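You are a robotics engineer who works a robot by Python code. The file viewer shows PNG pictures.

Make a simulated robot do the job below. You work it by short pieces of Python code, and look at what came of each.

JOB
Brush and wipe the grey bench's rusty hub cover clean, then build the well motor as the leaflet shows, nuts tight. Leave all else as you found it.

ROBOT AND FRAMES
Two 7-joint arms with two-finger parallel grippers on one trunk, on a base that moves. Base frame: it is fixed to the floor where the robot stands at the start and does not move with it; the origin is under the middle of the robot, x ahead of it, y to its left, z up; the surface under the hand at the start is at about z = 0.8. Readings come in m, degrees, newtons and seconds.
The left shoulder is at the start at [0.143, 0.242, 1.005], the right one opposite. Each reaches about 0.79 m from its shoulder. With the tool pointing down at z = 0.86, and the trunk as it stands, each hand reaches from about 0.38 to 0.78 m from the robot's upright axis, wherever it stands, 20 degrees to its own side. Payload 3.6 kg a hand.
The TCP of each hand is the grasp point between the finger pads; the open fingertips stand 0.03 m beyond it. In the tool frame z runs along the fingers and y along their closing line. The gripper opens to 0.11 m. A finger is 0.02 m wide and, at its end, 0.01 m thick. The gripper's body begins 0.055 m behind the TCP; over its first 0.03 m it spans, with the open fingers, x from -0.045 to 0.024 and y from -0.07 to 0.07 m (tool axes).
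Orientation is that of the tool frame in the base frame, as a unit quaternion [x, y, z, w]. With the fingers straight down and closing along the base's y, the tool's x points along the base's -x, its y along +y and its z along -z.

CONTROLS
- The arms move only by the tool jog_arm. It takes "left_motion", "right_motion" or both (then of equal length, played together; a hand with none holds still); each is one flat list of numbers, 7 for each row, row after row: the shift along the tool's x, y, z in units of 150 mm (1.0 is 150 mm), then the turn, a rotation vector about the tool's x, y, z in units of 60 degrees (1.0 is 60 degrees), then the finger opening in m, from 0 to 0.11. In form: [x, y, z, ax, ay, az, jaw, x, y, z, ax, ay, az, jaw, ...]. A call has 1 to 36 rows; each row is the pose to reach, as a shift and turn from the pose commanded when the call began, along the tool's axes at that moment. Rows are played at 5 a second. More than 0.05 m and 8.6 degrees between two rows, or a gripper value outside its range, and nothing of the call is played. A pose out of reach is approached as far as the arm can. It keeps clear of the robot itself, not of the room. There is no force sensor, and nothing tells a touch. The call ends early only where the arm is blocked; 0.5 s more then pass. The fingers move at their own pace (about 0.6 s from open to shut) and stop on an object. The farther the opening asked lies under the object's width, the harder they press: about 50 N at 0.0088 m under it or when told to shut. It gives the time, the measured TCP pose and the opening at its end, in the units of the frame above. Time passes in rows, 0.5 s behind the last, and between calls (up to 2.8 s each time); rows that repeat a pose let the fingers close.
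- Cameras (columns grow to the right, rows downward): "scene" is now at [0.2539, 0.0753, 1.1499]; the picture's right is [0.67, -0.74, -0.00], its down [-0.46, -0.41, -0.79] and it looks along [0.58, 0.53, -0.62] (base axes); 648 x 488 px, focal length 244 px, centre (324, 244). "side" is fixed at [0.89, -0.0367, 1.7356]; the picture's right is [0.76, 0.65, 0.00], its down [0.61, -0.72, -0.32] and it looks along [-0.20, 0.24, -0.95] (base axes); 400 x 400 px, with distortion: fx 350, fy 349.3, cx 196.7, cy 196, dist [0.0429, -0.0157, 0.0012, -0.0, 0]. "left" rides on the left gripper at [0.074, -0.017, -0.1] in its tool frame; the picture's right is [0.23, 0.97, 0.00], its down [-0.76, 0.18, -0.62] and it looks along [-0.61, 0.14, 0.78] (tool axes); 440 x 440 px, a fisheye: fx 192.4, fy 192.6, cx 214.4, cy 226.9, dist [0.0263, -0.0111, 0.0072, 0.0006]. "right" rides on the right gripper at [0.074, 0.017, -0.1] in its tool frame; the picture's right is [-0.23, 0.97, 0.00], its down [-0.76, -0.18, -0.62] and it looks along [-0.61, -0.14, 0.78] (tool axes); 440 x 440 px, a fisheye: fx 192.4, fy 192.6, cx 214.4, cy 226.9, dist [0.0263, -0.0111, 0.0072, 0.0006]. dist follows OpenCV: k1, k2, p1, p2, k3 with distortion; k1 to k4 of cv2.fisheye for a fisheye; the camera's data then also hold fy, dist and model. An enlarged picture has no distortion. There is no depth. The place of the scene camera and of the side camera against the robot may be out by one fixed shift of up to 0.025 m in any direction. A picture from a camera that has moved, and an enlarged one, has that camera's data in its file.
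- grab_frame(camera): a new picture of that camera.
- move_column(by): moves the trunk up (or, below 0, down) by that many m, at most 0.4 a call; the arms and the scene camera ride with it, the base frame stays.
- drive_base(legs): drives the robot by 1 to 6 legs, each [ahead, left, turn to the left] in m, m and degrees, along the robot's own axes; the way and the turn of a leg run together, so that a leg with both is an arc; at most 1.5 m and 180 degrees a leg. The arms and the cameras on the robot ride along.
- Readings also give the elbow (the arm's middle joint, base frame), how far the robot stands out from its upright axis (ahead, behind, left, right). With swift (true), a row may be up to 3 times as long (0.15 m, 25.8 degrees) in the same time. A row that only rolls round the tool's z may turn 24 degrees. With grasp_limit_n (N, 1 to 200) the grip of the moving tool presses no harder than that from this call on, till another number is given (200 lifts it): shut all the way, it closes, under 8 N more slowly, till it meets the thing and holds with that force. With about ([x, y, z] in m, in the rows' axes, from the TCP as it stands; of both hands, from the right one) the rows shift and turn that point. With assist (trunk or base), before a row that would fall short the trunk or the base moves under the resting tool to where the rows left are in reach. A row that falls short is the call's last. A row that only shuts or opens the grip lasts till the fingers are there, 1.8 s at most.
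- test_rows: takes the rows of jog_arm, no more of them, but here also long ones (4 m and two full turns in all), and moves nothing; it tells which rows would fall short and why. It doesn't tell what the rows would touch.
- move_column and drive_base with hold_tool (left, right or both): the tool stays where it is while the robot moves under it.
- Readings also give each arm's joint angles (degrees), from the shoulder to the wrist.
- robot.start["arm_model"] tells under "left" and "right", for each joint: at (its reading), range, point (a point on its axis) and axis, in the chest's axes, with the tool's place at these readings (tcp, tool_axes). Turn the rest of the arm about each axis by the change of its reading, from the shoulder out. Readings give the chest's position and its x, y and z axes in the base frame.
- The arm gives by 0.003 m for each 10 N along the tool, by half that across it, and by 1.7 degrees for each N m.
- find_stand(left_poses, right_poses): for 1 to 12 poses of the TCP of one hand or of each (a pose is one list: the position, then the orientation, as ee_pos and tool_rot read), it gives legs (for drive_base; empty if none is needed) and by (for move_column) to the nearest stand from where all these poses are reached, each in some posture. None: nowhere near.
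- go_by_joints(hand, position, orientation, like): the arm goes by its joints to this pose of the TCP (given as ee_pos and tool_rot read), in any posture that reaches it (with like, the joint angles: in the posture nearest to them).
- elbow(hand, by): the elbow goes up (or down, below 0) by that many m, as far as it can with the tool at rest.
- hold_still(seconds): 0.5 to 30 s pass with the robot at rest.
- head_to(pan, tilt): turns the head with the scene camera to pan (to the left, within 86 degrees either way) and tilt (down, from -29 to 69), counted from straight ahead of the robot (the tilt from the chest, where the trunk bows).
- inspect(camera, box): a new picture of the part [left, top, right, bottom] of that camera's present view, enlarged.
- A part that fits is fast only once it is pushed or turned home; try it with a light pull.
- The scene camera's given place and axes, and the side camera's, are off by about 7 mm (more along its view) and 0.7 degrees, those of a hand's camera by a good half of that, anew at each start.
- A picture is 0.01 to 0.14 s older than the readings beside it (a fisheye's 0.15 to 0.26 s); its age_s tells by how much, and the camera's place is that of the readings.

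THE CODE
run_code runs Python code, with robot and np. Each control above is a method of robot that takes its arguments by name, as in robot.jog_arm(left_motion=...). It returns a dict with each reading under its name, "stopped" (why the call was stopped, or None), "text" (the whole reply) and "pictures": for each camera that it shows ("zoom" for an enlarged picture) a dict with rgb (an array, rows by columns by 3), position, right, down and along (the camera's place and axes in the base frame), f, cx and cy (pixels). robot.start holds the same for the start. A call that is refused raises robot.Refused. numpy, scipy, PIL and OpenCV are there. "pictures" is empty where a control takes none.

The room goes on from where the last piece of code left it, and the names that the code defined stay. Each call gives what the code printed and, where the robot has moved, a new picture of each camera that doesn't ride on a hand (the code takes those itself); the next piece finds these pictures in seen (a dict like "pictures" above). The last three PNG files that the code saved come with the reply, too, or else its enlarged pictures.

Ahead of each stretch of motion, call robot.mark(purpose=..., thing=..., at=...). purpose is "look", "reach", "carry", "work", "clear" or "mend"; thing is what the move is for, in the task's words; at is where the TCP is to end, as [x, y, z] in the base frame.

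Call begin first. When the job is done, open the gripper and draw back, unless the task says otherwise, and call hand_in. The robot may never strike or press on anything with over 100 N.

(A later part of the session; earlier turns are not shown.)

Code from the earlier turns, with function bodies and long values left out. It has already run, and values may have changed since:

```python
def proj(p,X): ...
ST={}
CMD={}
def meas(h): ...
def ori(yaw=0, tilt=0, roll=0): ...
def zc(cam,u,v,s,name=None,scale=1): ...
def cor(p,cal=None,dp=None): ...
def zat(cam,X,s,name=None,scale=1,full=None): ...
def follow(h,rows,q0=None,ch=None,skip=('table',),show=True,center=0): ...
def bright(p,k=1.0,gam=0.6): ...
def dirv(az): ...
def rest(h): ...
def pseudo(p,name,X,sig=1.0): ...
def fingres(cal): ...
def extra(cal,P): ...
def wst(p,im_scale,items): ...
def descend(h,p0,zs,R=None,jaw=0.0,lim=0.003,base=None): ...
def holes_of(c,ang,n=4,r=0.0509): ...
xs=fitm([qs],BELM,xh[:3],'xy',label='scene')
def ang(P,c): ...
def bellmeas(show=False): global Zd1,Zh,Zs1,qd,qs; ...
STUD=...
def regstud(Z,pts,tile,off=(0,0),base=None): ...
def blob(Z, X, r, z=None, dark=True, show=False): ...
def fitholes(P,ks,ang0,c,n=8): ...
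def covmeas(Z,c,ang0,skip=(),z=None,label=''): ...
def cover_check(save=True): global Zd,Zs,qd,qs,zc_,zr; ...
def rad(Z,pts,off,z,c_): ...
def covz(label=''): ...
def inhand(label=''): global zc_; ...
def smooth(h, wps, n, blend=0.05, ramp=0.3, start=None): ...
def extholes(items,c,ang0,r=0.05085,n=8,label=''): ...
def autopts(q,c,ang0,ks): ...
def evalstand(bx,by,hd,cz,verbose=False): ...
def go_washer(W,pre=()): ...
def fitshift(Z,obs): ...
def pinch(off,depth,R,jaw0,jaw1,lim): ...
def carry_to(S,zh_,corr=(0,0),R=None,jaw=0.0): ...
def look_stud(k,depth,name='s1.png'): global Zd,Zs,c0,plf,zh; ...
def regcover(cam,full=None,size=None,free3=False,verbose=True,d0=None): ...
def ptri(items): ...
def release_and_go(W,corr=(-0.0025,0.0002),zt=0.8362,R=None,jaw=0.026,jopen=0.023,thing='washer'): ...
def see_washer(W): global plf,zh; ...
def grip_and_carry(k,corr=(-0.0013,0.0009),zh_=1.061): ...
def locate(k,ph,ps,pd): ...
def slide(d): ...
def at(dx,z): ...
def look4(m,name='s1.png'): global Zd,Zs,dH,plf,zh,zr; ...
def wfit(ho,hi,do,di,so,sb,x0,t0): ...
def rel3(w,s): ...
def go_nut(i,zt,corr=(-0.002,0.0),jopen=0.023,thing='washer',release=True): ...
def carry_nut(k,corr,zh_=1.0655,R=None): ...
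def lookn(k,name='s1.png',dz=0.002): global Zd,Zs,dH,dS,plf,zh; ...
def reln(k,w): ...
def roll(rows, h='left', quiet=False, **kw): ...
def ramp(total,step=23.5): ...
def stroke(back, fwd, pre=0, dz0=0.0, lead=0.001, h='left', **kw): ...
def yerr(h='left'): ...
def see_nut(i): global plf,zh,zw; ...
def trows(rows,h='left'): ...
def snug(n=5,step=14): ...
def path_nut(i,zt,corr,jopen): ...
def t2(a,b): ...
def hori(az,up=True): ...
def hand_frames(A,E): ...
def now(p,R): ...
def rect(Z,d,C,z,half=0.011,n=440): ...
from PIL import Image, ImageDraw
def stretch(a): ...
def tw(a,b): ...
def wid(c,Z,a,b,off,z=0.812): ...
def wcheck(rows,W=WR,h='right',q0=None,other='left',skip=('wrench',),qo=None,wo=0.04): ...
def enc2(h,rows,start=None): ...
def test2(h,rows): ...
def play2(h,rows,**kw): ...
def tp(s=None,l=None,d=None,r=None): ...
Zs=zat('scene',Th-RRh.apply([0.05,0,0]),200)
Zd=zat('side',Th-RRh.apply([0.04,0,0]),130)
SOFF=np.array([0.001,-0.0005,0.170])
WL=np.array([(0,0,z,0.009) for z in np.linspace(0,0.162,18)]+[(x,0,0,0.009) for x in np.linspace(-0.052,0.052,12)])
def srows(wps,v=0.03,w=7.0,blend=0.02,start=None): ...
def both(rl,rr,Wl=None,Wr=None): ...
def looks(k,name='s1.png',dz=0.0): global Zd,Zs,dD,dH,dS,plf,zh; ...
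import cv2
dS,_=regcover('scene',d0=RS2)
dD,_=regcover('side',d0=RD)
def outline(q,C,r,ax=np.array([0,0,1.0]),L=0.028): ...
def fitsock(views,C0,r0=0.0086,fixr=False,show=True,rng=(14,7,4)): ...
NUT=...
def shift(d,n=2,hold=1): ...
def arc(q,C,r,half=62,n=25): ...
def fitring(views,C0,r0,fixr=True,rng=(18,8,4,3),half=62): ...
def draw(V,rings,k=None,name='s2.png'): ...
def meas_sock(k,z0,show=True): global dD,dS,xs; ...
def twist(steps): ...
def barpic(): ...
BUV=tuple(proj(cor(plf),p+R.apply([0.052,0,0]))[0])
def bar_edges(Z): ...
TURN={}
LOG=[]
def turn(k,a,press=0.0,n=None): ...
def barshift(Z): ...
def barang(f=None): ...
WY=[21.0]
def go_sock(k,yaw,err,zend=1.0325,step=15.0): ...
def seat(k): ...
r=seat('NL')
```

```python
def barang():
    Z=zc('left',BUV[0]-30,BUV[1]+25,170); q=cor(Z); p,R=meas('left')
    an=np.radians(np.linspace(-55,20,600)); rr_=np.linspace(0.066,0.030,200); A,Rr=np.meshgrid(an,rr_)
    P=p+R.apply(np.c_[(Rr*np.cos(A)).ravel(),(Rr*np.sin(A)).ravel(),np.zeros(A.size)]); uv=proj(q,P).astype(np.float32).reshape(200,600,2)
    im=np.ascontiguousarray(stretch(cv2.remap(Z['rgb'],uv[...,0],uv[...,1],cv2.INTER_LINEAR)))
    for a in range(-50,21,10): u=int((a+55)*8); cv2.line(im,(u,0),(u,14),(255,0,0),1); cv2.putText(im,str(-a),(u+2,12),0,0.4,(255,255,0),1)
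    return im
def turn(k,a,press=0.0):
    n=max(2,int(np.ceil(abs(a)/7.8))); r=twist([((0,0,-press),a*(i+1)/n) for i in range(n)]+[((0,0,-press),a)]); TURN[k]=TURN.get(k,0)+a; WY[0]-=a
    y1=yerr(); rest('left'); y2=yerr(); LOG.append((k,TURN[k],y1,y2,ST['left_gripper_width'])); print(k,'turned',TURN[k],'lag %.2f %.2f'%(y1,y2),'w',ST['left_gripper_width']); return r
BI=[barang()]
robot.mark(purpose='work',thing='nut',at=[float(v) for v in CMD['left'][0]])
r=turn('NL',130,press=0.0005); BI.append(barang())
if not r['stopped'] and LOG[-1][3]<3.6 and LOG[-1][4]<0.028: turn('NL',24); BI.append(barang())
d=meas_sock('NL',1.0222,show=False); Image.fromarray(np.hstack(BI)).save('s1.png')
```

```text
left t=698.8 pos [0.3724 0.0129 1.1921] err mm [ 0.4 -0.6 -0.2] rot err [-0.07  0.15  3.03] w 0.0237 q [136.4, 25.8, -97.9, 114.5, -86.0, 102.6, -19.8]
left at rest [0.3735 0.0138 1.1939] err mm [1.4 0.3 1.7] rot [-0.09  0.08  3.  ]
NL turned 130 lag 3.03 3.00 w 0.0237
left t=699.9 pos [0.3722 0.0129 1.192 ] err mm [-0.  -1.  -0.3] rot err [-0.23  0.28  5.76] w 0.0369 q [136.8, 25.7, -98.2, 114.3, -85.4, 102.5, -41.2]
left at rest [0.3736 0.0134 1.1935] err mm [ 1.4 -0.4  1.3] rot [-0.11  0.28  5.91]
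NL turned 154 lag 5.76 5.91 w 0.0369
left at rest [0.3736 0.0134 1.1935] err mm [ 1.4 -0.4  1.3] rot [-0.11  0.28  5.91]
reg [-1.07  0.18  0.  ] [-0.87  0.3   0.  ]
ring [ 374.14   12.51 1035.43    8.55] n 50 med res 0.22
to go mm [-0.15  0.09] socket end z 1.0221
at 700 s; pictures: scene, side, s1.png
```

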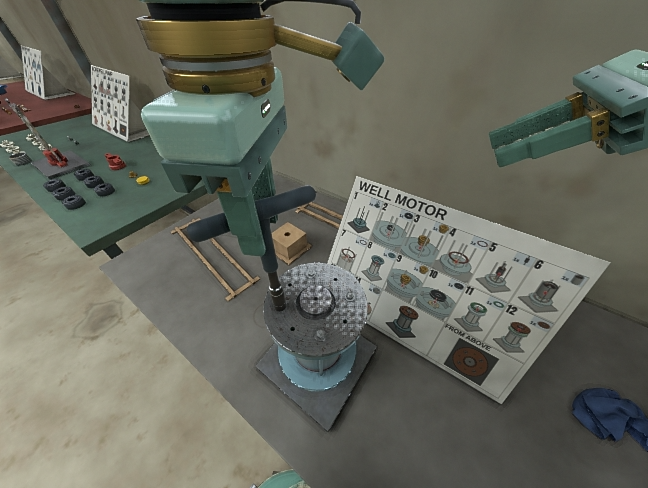

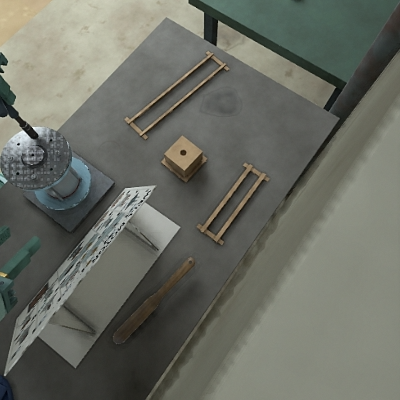

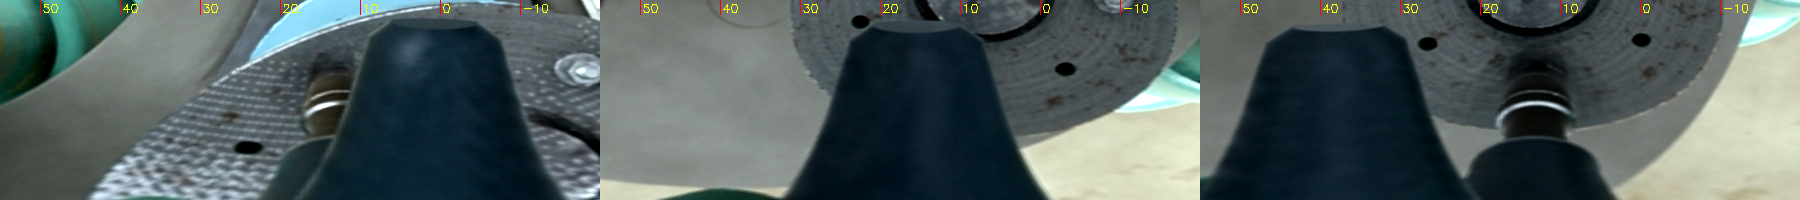

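```python
print(ST['clock'],WY,TURN,ST['left_gripper_width'])
def unseat(k,back):
    robot.mark(purpose='clear',thing='nut',at=[float(v) for v in CMD['left'][0]+[0,0,0.0135]])
    n=int(np.ceil(back/7.8)); st=[((0,0,0.002*max(0,i+3-n)/2),-back*(i+1)/n) for i in range(n)]
    r=twist(st+[((0,0,0.006),-back),((0,0,0.0135),-back),((0,0,0.0135),-back)]); WY[0]+=back; return r
r=unseat('NL',49); print(yerr()); d=meas_sock('NL',1.035)
Image.fromarray(barang()).save('s1.png')
```

```text
699.9 [116.5] {'FR': 133, 'NL': 154} 0.0369
left t=702.2 pos [0.3736 0.0104 1.2047] err mm [ 1.6 -2.6 -1.1] rot err [ 0.01  0.11 -0.2 ] w 0.0171 q [138.5, 25.3, -97.9, 113.2, -84.4, 103.8, 0.6]
-0.20475865156239692
left at rest [0.3724 0.0112 1.2069] err mm [ 0.3 -1.8  1.1] rot [-0.01  0.2  -0.03]
reg [-1.17  0.13  0.  ] [-0.87  0.31  0.  ]
ring [ 373.35   11.48 1047.75    8.55] n 49 med res 0.21
to go mm [0.64 1.12] socket end z 1.0345
at 702 s; pictures: scene, side, s2.png, s1.png
```

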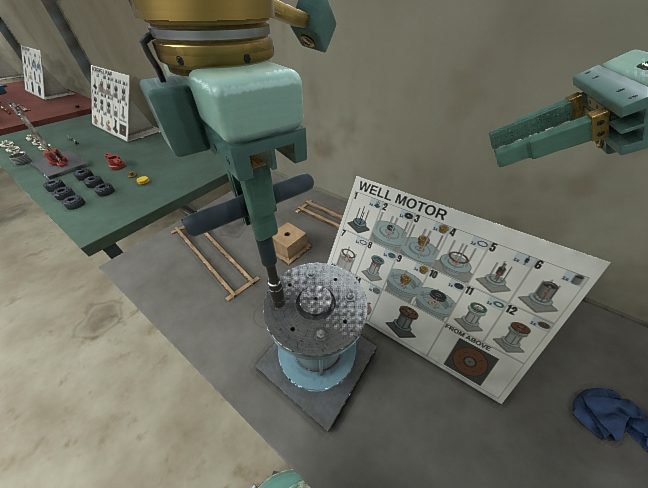

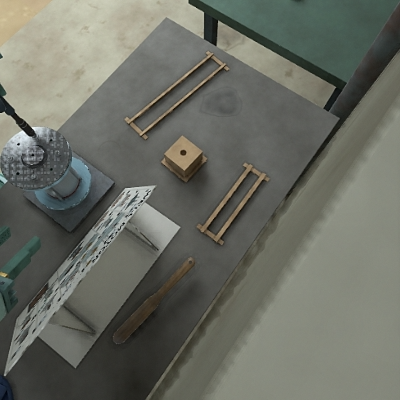

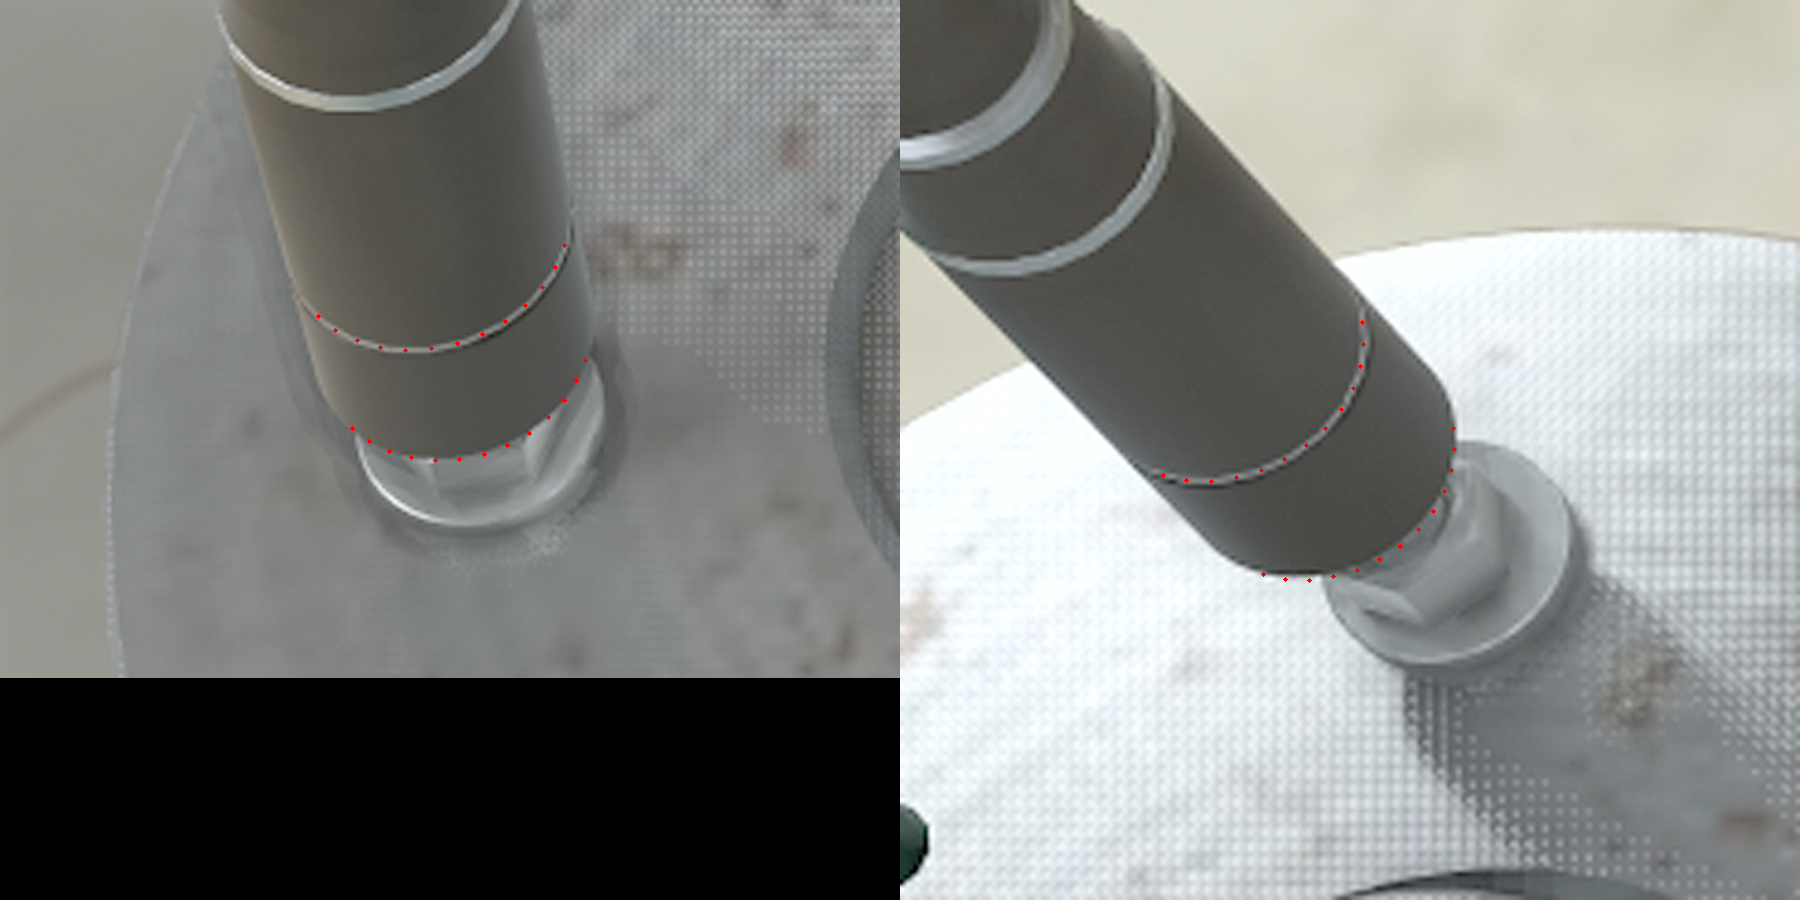

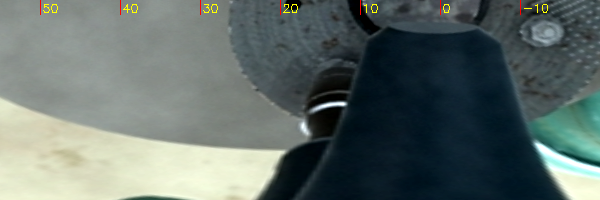

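```python
r=go_sock('FL',193.8,(0.0005,-0.0010),step=7.0)
if r is not None: d=meas_sock('FL',1.032)
```

```text
10 rows, max turn 4.1
end q [ 136.   16. -102.   97.  -86.  104.   21.] min margin 31 max err 0.0000 {}
[0.205 0.193 0.155 0.153] [ 135.   16. -101.   97.  -87.  105.   21.] [ 89.  67. -56. 109. -79.  81. -55.]
left every row is in reach
left t=704.2 pos [0.4468 0.0148 1.2034] err mm [ 2.3 -1.9  0.9] rot err [ 0.1   0.13 -0.13] w 0.0171 q [136.4, 15.4, -102.9, 96.5, -85.2, 103.5, 20.6]
left at rest [0.4469 0.0151 1.2037] err mm [ 2.3 -1.6  1.2] rot [-0.05  0.16  0.12]
reg [-1.11  0.2   0.  ] [-0.79  0.11  0.  ]
ring [ 446.5    15.24 1045.64    8.55] n 50 med res 0.21
to go mm [-0.61  1.16] socket end z 1.0323
at 704 s; pictures: scene, side, s2.png
```

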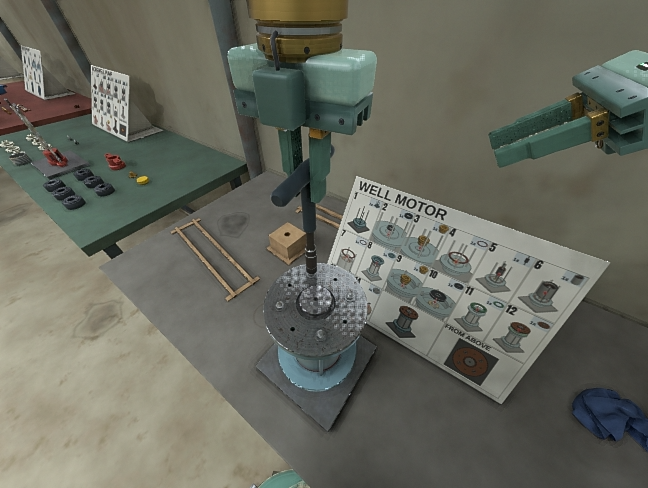

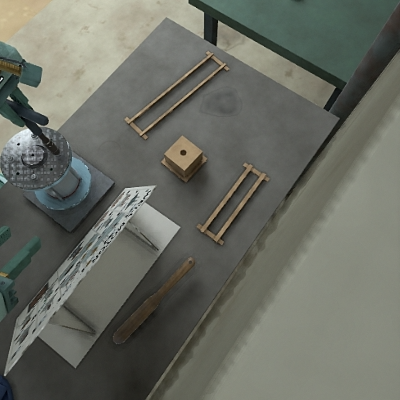

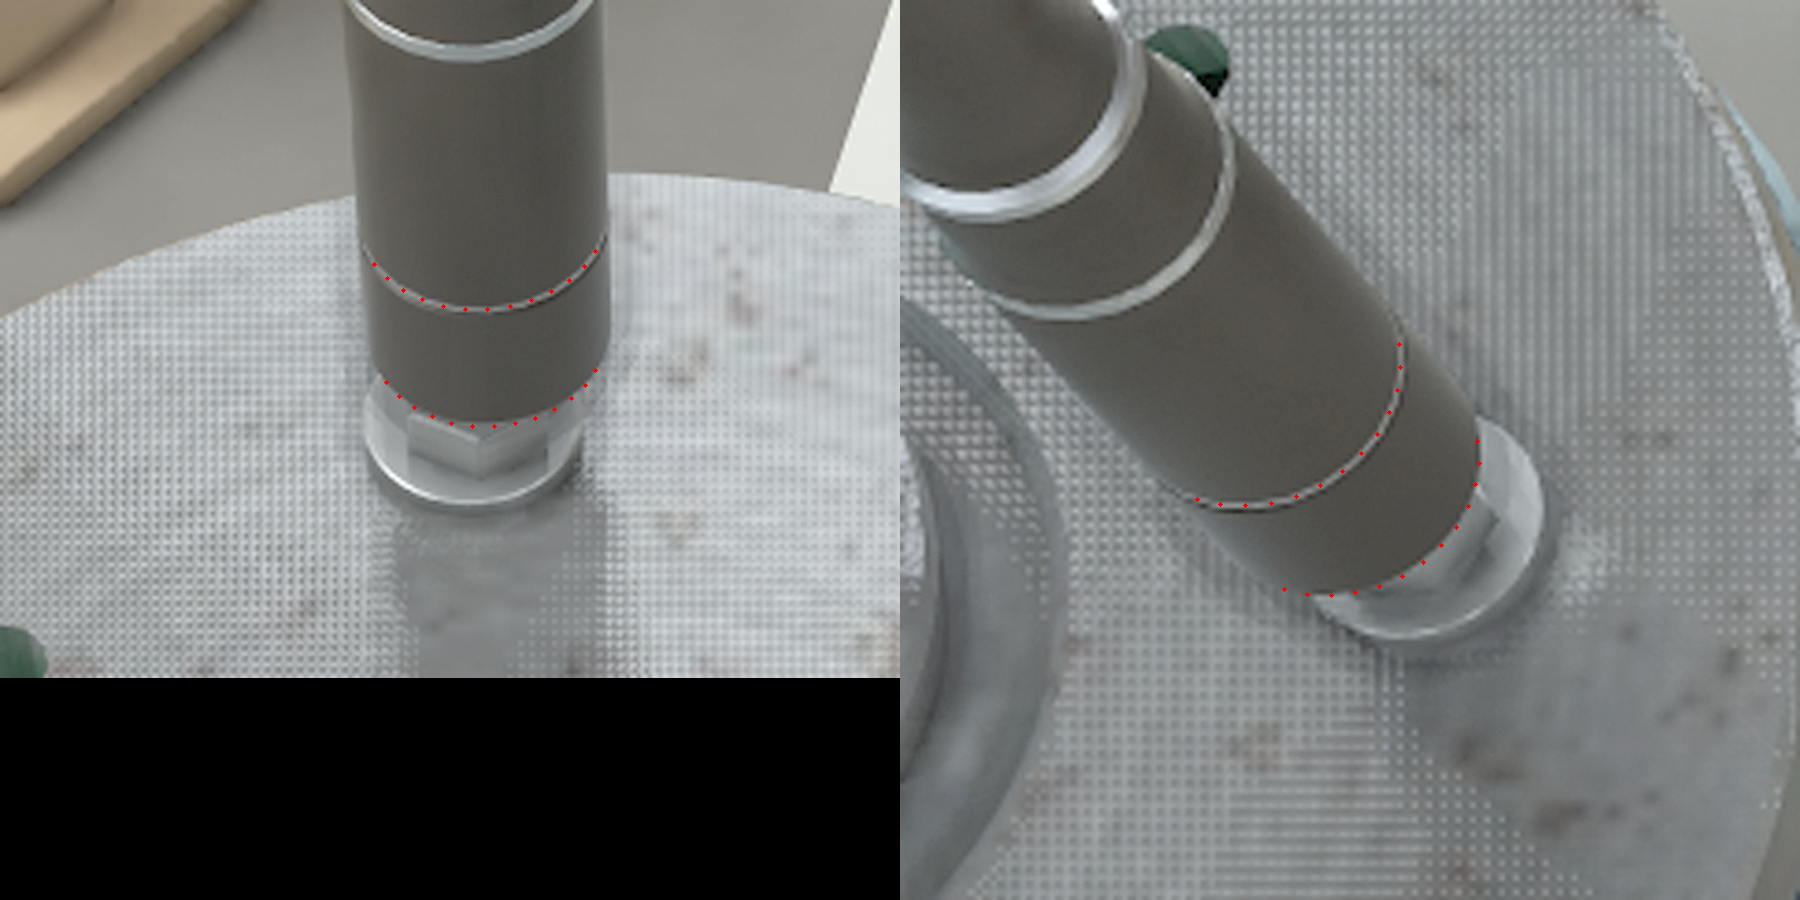

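```python
r=seat('FL'); d=meas_sock('FL',1.0245)
```

```text
left t=705.5 pos [0.4452 0.0171 1.1972] err mm [ 1.3 -0.7  5. ] rot err [ 0.04 -0.34 -0.25] w 0.0171 q [135.8, 16.2, -102.9, 97.6, -85.7, 102.5, 21.2]
left at rest [0.4435 0.017  1.1982] err mm [-0.4 -0.9  6.1] rot [-0.01 -0.23 -0.19]
reg [-1.15  0.22  0.  ] [-0.79  0.12  0.  ]
ring [ 445.8    17.27 1040.41    8.55] n 50 med res 0.23
to go mm [ 0.09 -0.87] socket end z 1.0271
at 706 s; pictures: scene, side, s2.png
```

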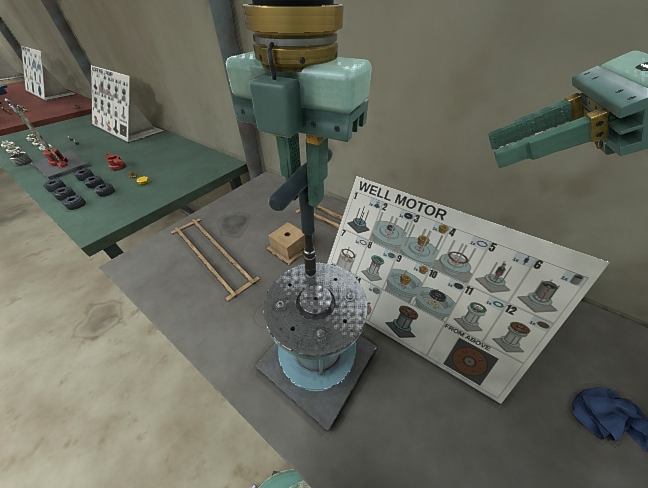

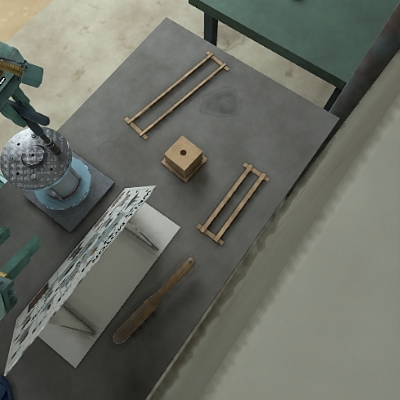

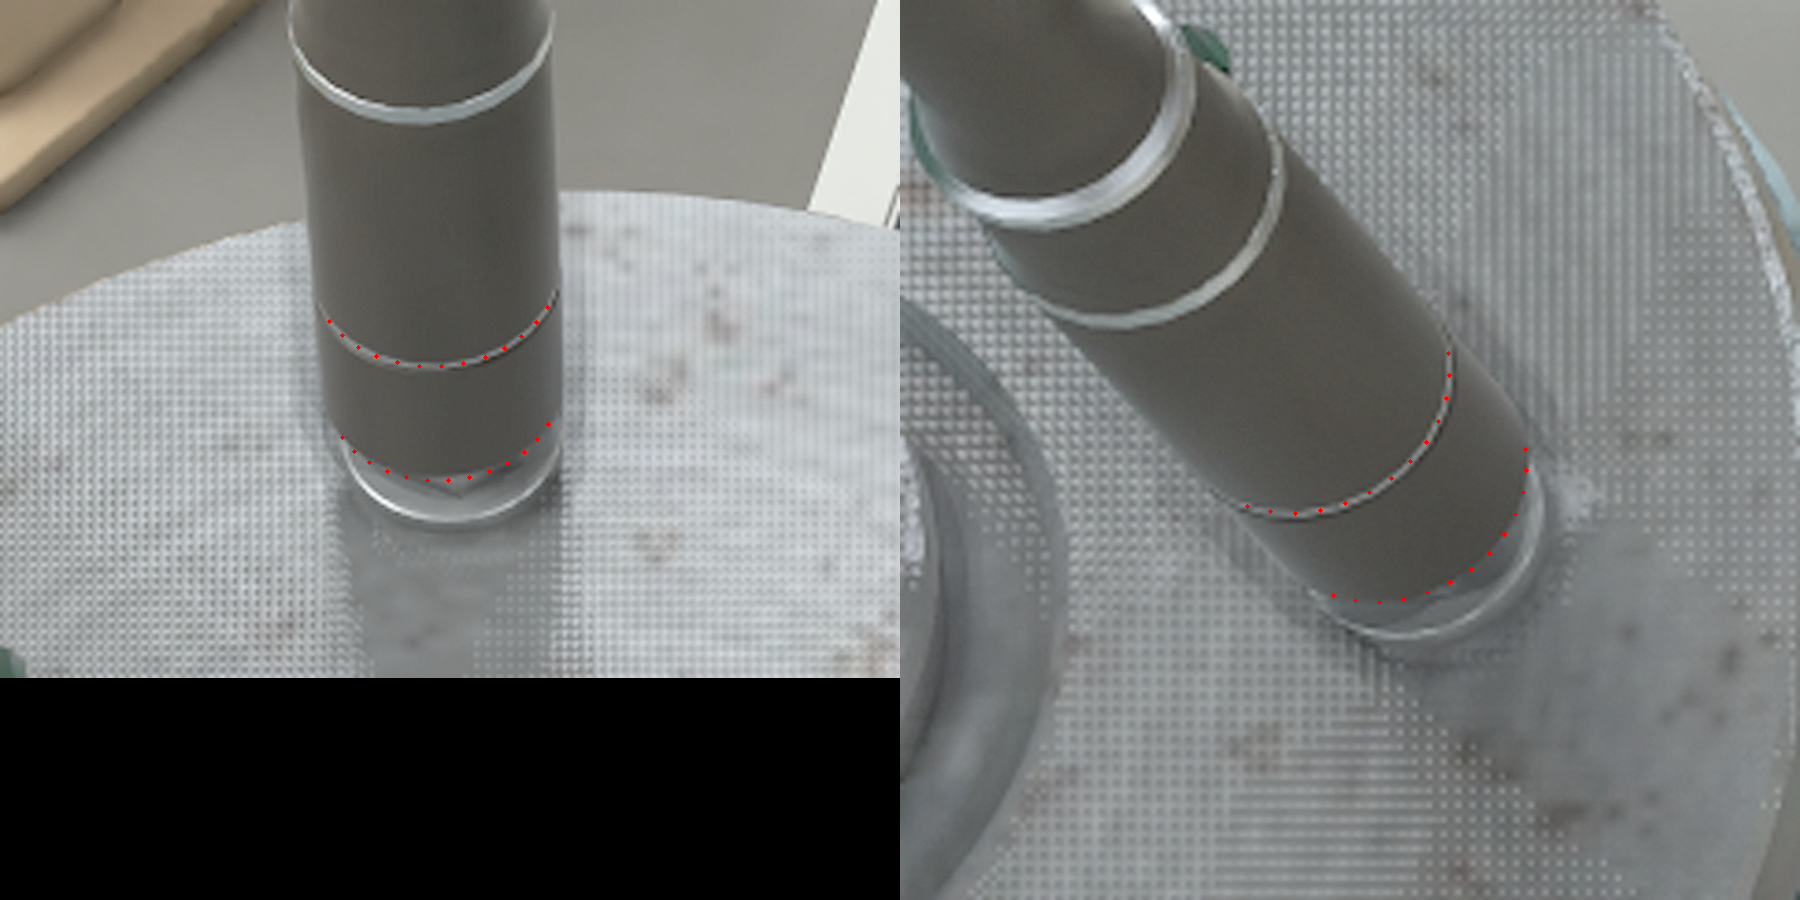

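```python
def reseat(d,g=1.0):
    o=np.r_[d*g,0.0036]
    return twist([(o,-4),(o,4),(o-[0,0,0.0018],0),(o-[0,0,0.0034],0),(o-[0,0,0.0034],0)])
r=reseat(d,0.9); d=meas_sock('FL',1.0245)
```

```text
left t=706.6 pos [0.4453 0.0168 1.1972] err mm [ 1.3 -0.3  4.8] rot err [ 0.03 -0.23 -0.36] w 0.0171 q [135.7, 16.1, -102.8, 97.5, -85.7, 102.7, 21.1]
left at rest [0.4436 0.0168 1.1983] err mm [-0.4 -0.3  5.9] rot [-0.03 -0.14 -0.25]
reg [-1.12  0.25  0.  ] [-0.79  0.12  0.  ]
ring [ 445.66   16.94 1040.36    8.55] n 50 med res 0.22
to go mm [ 0.23 -0.54] socket end z 1.0271
at 707 s; pictures: scene, side, s2.png
```

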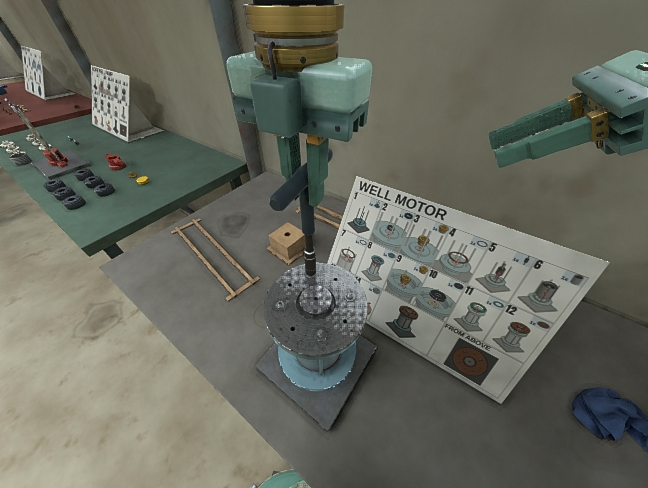

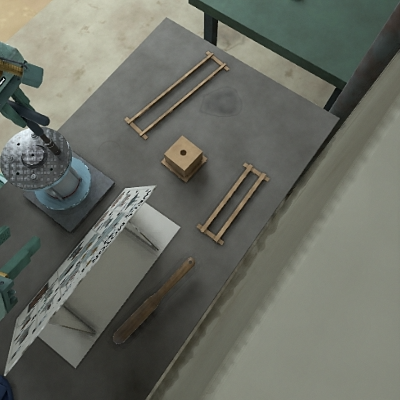

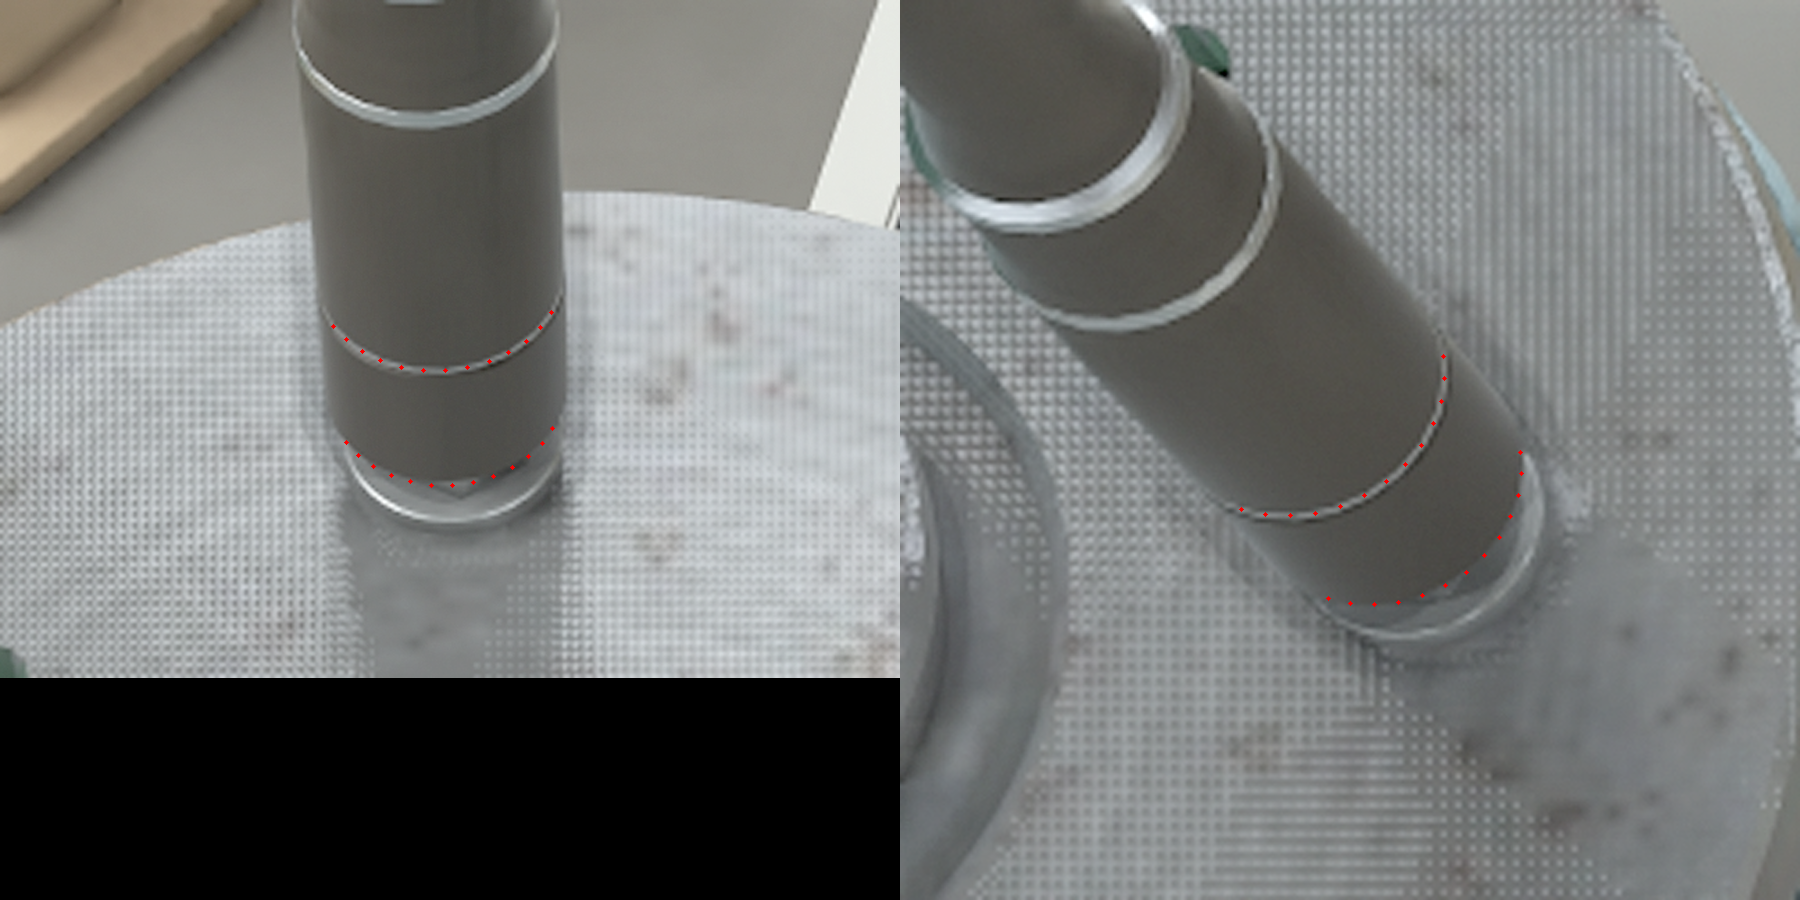

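```python
r=reseat(d,1.6); d=meas_sock('FL',1.0245)
```

```text
left t=707.7 pos [0.4473 0.0168 1.1918] err mm [ 2.9  0.6 -0.8] rot err [-0.16  0.33 -0.36] w 0.0171 q [135.2, 15.8, -102.9, 97.5, -85.8, 102.5, 21.4]
left at rest [0.4446 0.0164 1.1929] err mm [0.2 0.3 0.3] rot [-0.06  0.35 -0.26]
reg [-1.11  0.23  0.  ] [-0.79  0.11  0.  ]
ring [ 445.72   16.01 1035.63    8.55] n 50 med res 0.30
to go mm [0.17 0.39] socket end z 1.0223
at 708 s; pictures: scene, side, s2.png
```

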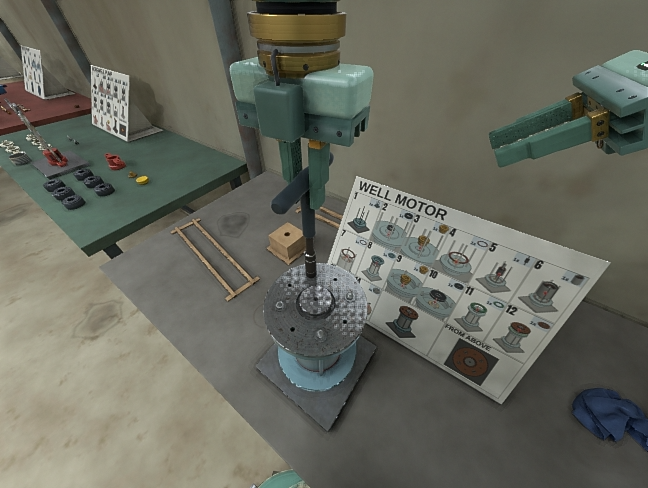

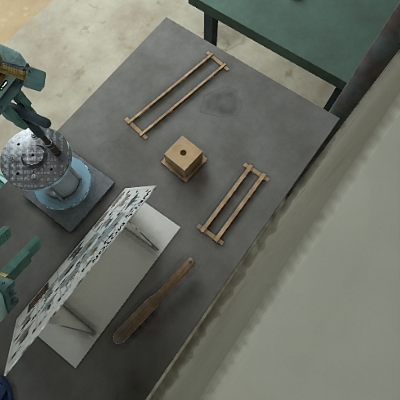

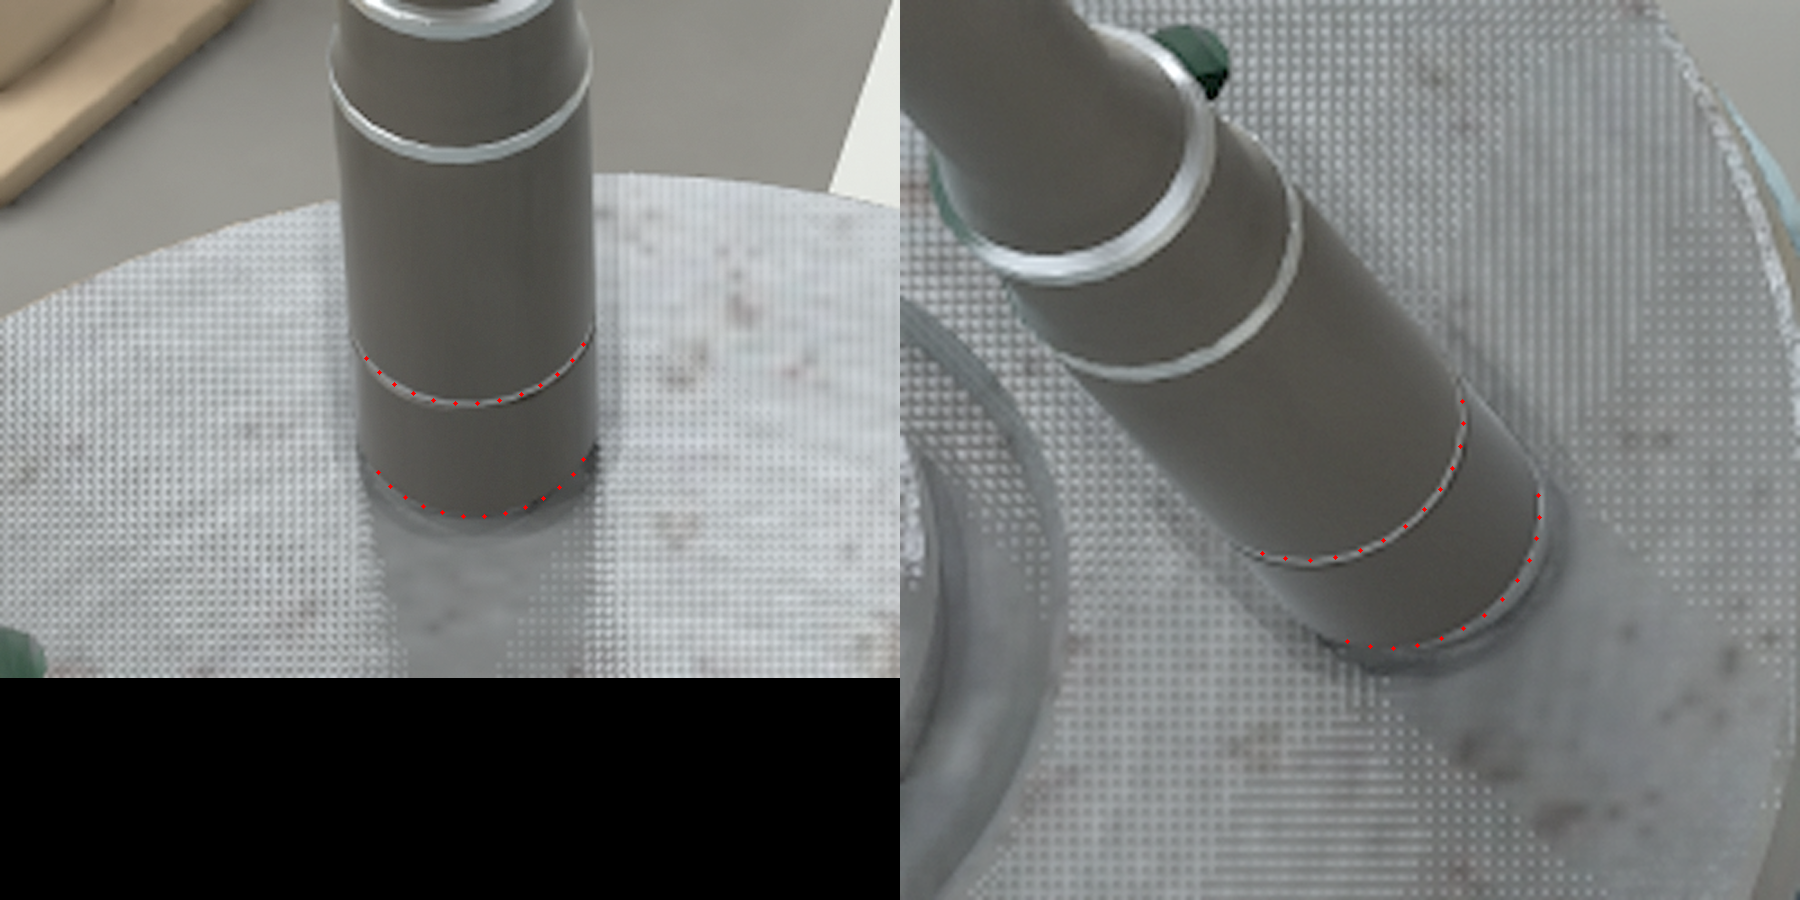

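```python
def tighten(k,first):
    global BI
    BI=[]; robot.mark(purpose='work',thing='nut',at=[float(v) for v in CMD['left'][0]])
    r=turn(k,first,press=0.0005); BI.append(barang())
    while not r['stopped'] and LOG[-1][4]<0.0285 and LOG[-1][3]<4.6 and len(BI)<4 and ST['left_joint angles'][6]>-152:
        r=turn(k,10); BI.append(barang())
    meas_sock(k,1.0222,show=False); Image.fromarray(np.hstack(BI[-3:])).save('s1.png')
tighten('FL',136)
```

```text
left t=711.7 pos [0.4454 0.0173 1.1931] err mm [ 0.1 -0.7  1. ] rot err [-0.06  0.1   2.56] w 0.0219 q [133.2, 16.4, -100.7, 97.5, -88.7, 104.5, -111.7]
left at rest [0.4468 0.018  1.1943] err mm [1.5 0.  2.2] rot [0.01 0.   2.57]
FL turned 136 lag 2.56 2.57 w 0.0219
left t=712.5 pos [0.4456 0.0171 1.193 ] err mm [ 0.1 -0.9  0.9] rot err [-0.15  0.06  2.77] w 0.023 q [133.1, 16.3, -100.6, 97.4, -88.8, 104.7, -121.5]
left at rest [0.4467 0.02   1.1938] err mm [1.1 2.  1.7] rot [-0.07  0.1   2.89]
FL turned 146 lag 2.77 2.89 w 0.023
left t=713.2 pos [0.4478 0.0171 1.1927] err mm [ 2.1 -0.8  0.6] rot err [-0.07  0.22  1.82] w 0.0245 q [133.0, 16.2, -100.6, 97.1, -88.9, 105.0, -132.7]
left at rest [0.4475 0.0173 1.1949] err mm [ 1.8 -0.6  2.9] rot [-0.04  0.28  1.95]
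FL turned 156 lag 1.82 1.95 w 0.0245
left t=714.3 pos [0.4477 0.0173 1.1927] err mm [ 1.8 -0.5  0.6] rot err [0.   0.   1.49] w 0.0254 q [132.9, 16.5, -100.4, 97.5, -89.1, 104.8, -142.7]
left at rest [0.4478 0.0187 1.1933] err mm [1.9 0.9 1.2] rot [-0.01 -0.01  1.56]
FL turned 166 lag 1.49 1.56 w 0.0254
left at rest [0.4478 0.0187 1.1933] err mm [1.9 0.9 1.2] rot [-0.01 -0.01  1.56]
reg [-1.19  0.24  0.  ] [-0.79  0.09  0.  ]
ring [ 445.72   16.09 1035.56    8.55] n 50 med res 0.20
to go mm [0.17 0.31] socket end z 1.0223
at 714 s; pictures: scene, side, s1.png
```

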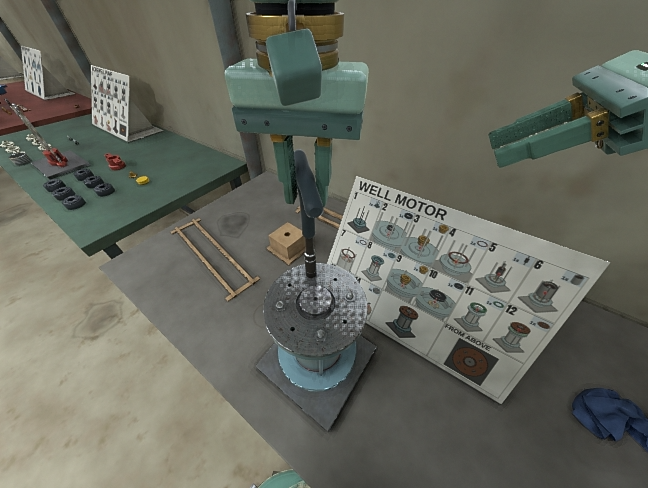

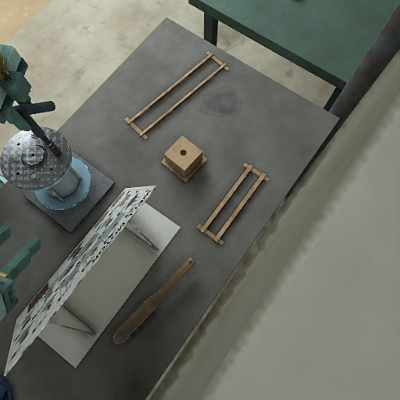

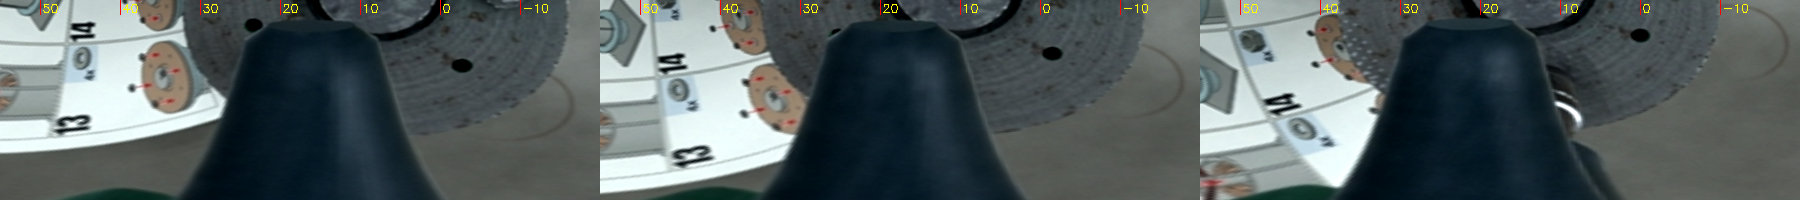

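```python
r=unseat('FL',31); print(yerr()); d=meas_sock('FL',1.035,show=False)
ims=[]
for Z,dd in ((Zs,dS),(Zd,dD)): ims.append(stretch(rect(Z,dd,np.r_[NUT['FL'],0],1.027)))
for k in ('NL','FR'):
    Z=zat('scene',STUD[k]+[0,0,-0.0036],20); ims.append(stretch(rect(Z,dS,np.r_[NUT[k],0],1.027)))
top=np.hstack(ims); bot=np.zeros((660,top.shape[1],3),np.uint8)
for i,Z in enumerate((Zs,Zd)):
    a=bright(Z)['rgb']; s_=min(880/a.shape[1],660/a.shape[0]); a=cv2.resize(a,None,fx=s_,fy=s_,interpolation=cv2.INTER_CUBIC); bot[:a.shape[0],i*880:i*880+a.shape[1]]=a[:660,:880]
Image.fromarray(np.vstack([top,bot])).save('s1.png')
```

```text
left t=715.7 pos [0.4463 0.0172 1.2046] err mm [ 1.  -0.8 -1. ] rot err [-0.27  0.24 -0.49] w 0.017 q [135.1, 15.9, -101.1, 95.8, -87.1, 105.6, -115.6]
-0.49037761660843404
left at rest [0.4479 0.0184 1.2065] err mm [2.6 0.4 0.9] rot [-0.22  0.11 -0.42]
reg [-1.1   0.25  0.  ] [-0.79  0.09  0.  ]
ring [ 446.37   15.78 1047.33    8.55] n 50 med res 0.80
to go mm [-0.48  0.62] socket end z 1.0340
at 716 s; pictures: scene, side, s1.png
```

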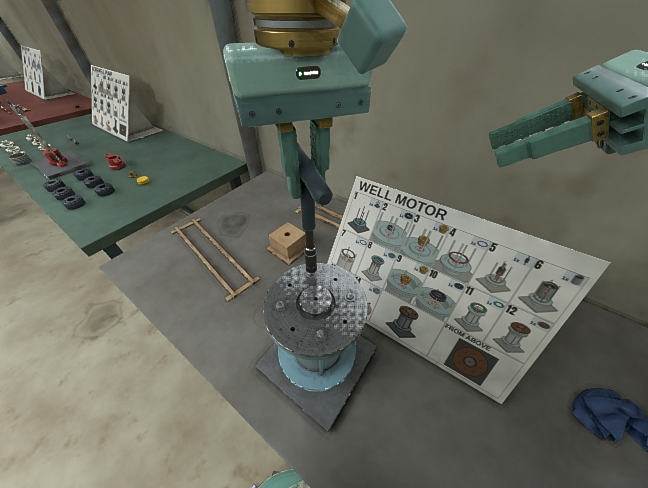

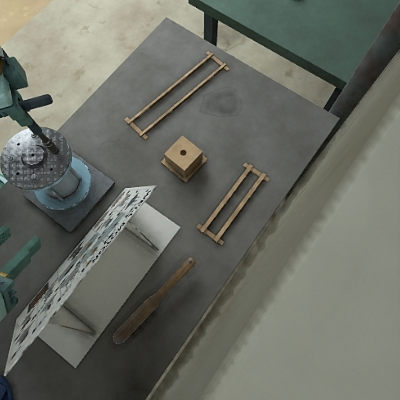

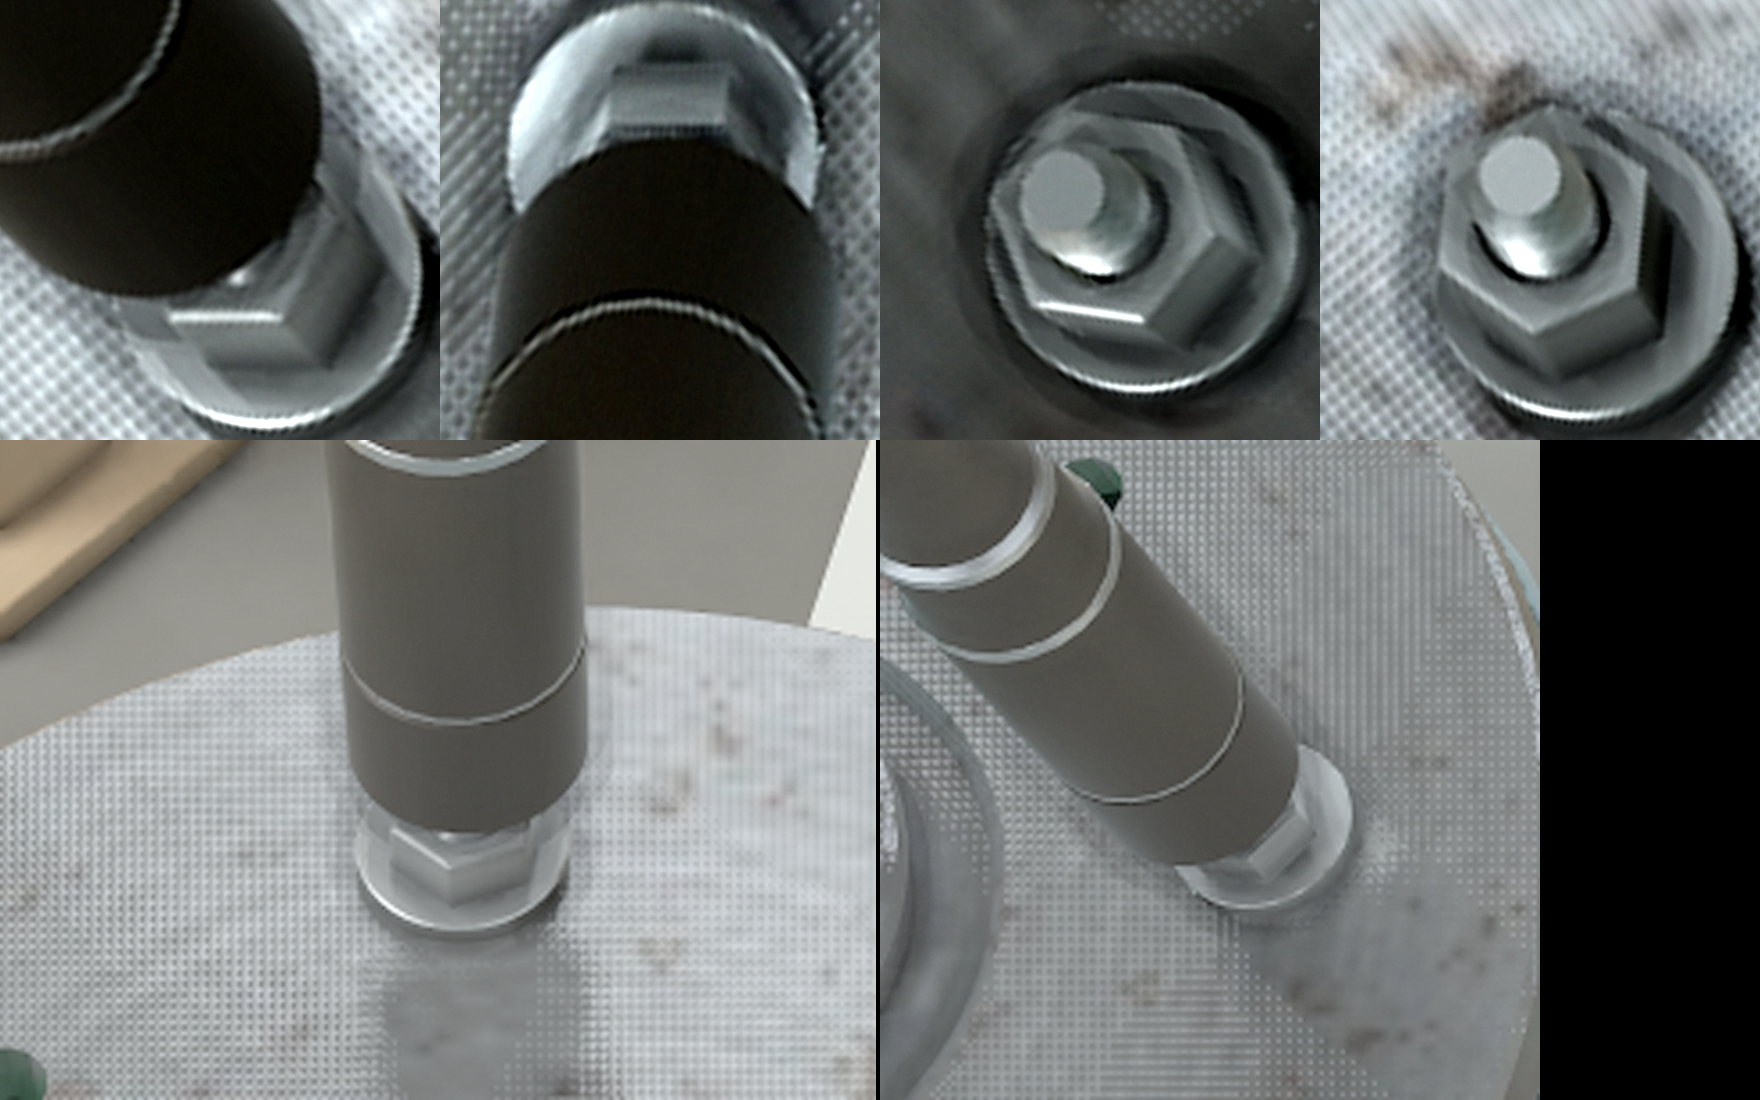

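```python
NUT['FL']=np.array([0.44574,0.01612]); NUT['NL']=np.array([0.37414,0.01251]); NUT['FR']=np.array([0.44958,-0.05542])
d=NUT['FL']-xs[:2]; a=120.0-WY[0]; n=9; print(WY,d)
robot.mark(purpose='reach',thing='nut',at=[float(NUT['FL'][0]),float(NUT['FL'][1]),1.1995])
sp=np.r_[0.6,np.ones(n-2),0.6]; u=np.cumsum(sp)/sp.sum()
st=[(np.r_[d*ui,(1.0288-xs[2])*ui**2],-a*ui) for ui in u]
r=twist(st+[st[-1]]); WY[0]=120.0; d=meas_sock('FL',1.029)
```

```text
[58.80000000000001] [-0.0006  0.0003]
left t=717.9 pos [0.4441 0.0187 1.2007] err mm [0.4 0.8 0.4] rot err [-0.14  0.21  0.16] w 0.017 q [135.0, 16.3, -101.5, 96.9, -86.9, 104.5, -53.0]
left at rest [0.4461 0.0185 1.2013] err mm [2.4 0.6 0.9] rot [-0.18  0.06  0.21]
reg [-1.1   0.06  0.  ] [-0.79  0.09  0.  ]
ring [ 445.29   16.07 1043.34    8.55] n 50 med res 0.81
to go mm [0.45 0.05] socket end z 1.0300
at 718 s; pictures: scene, side, s2.png
```

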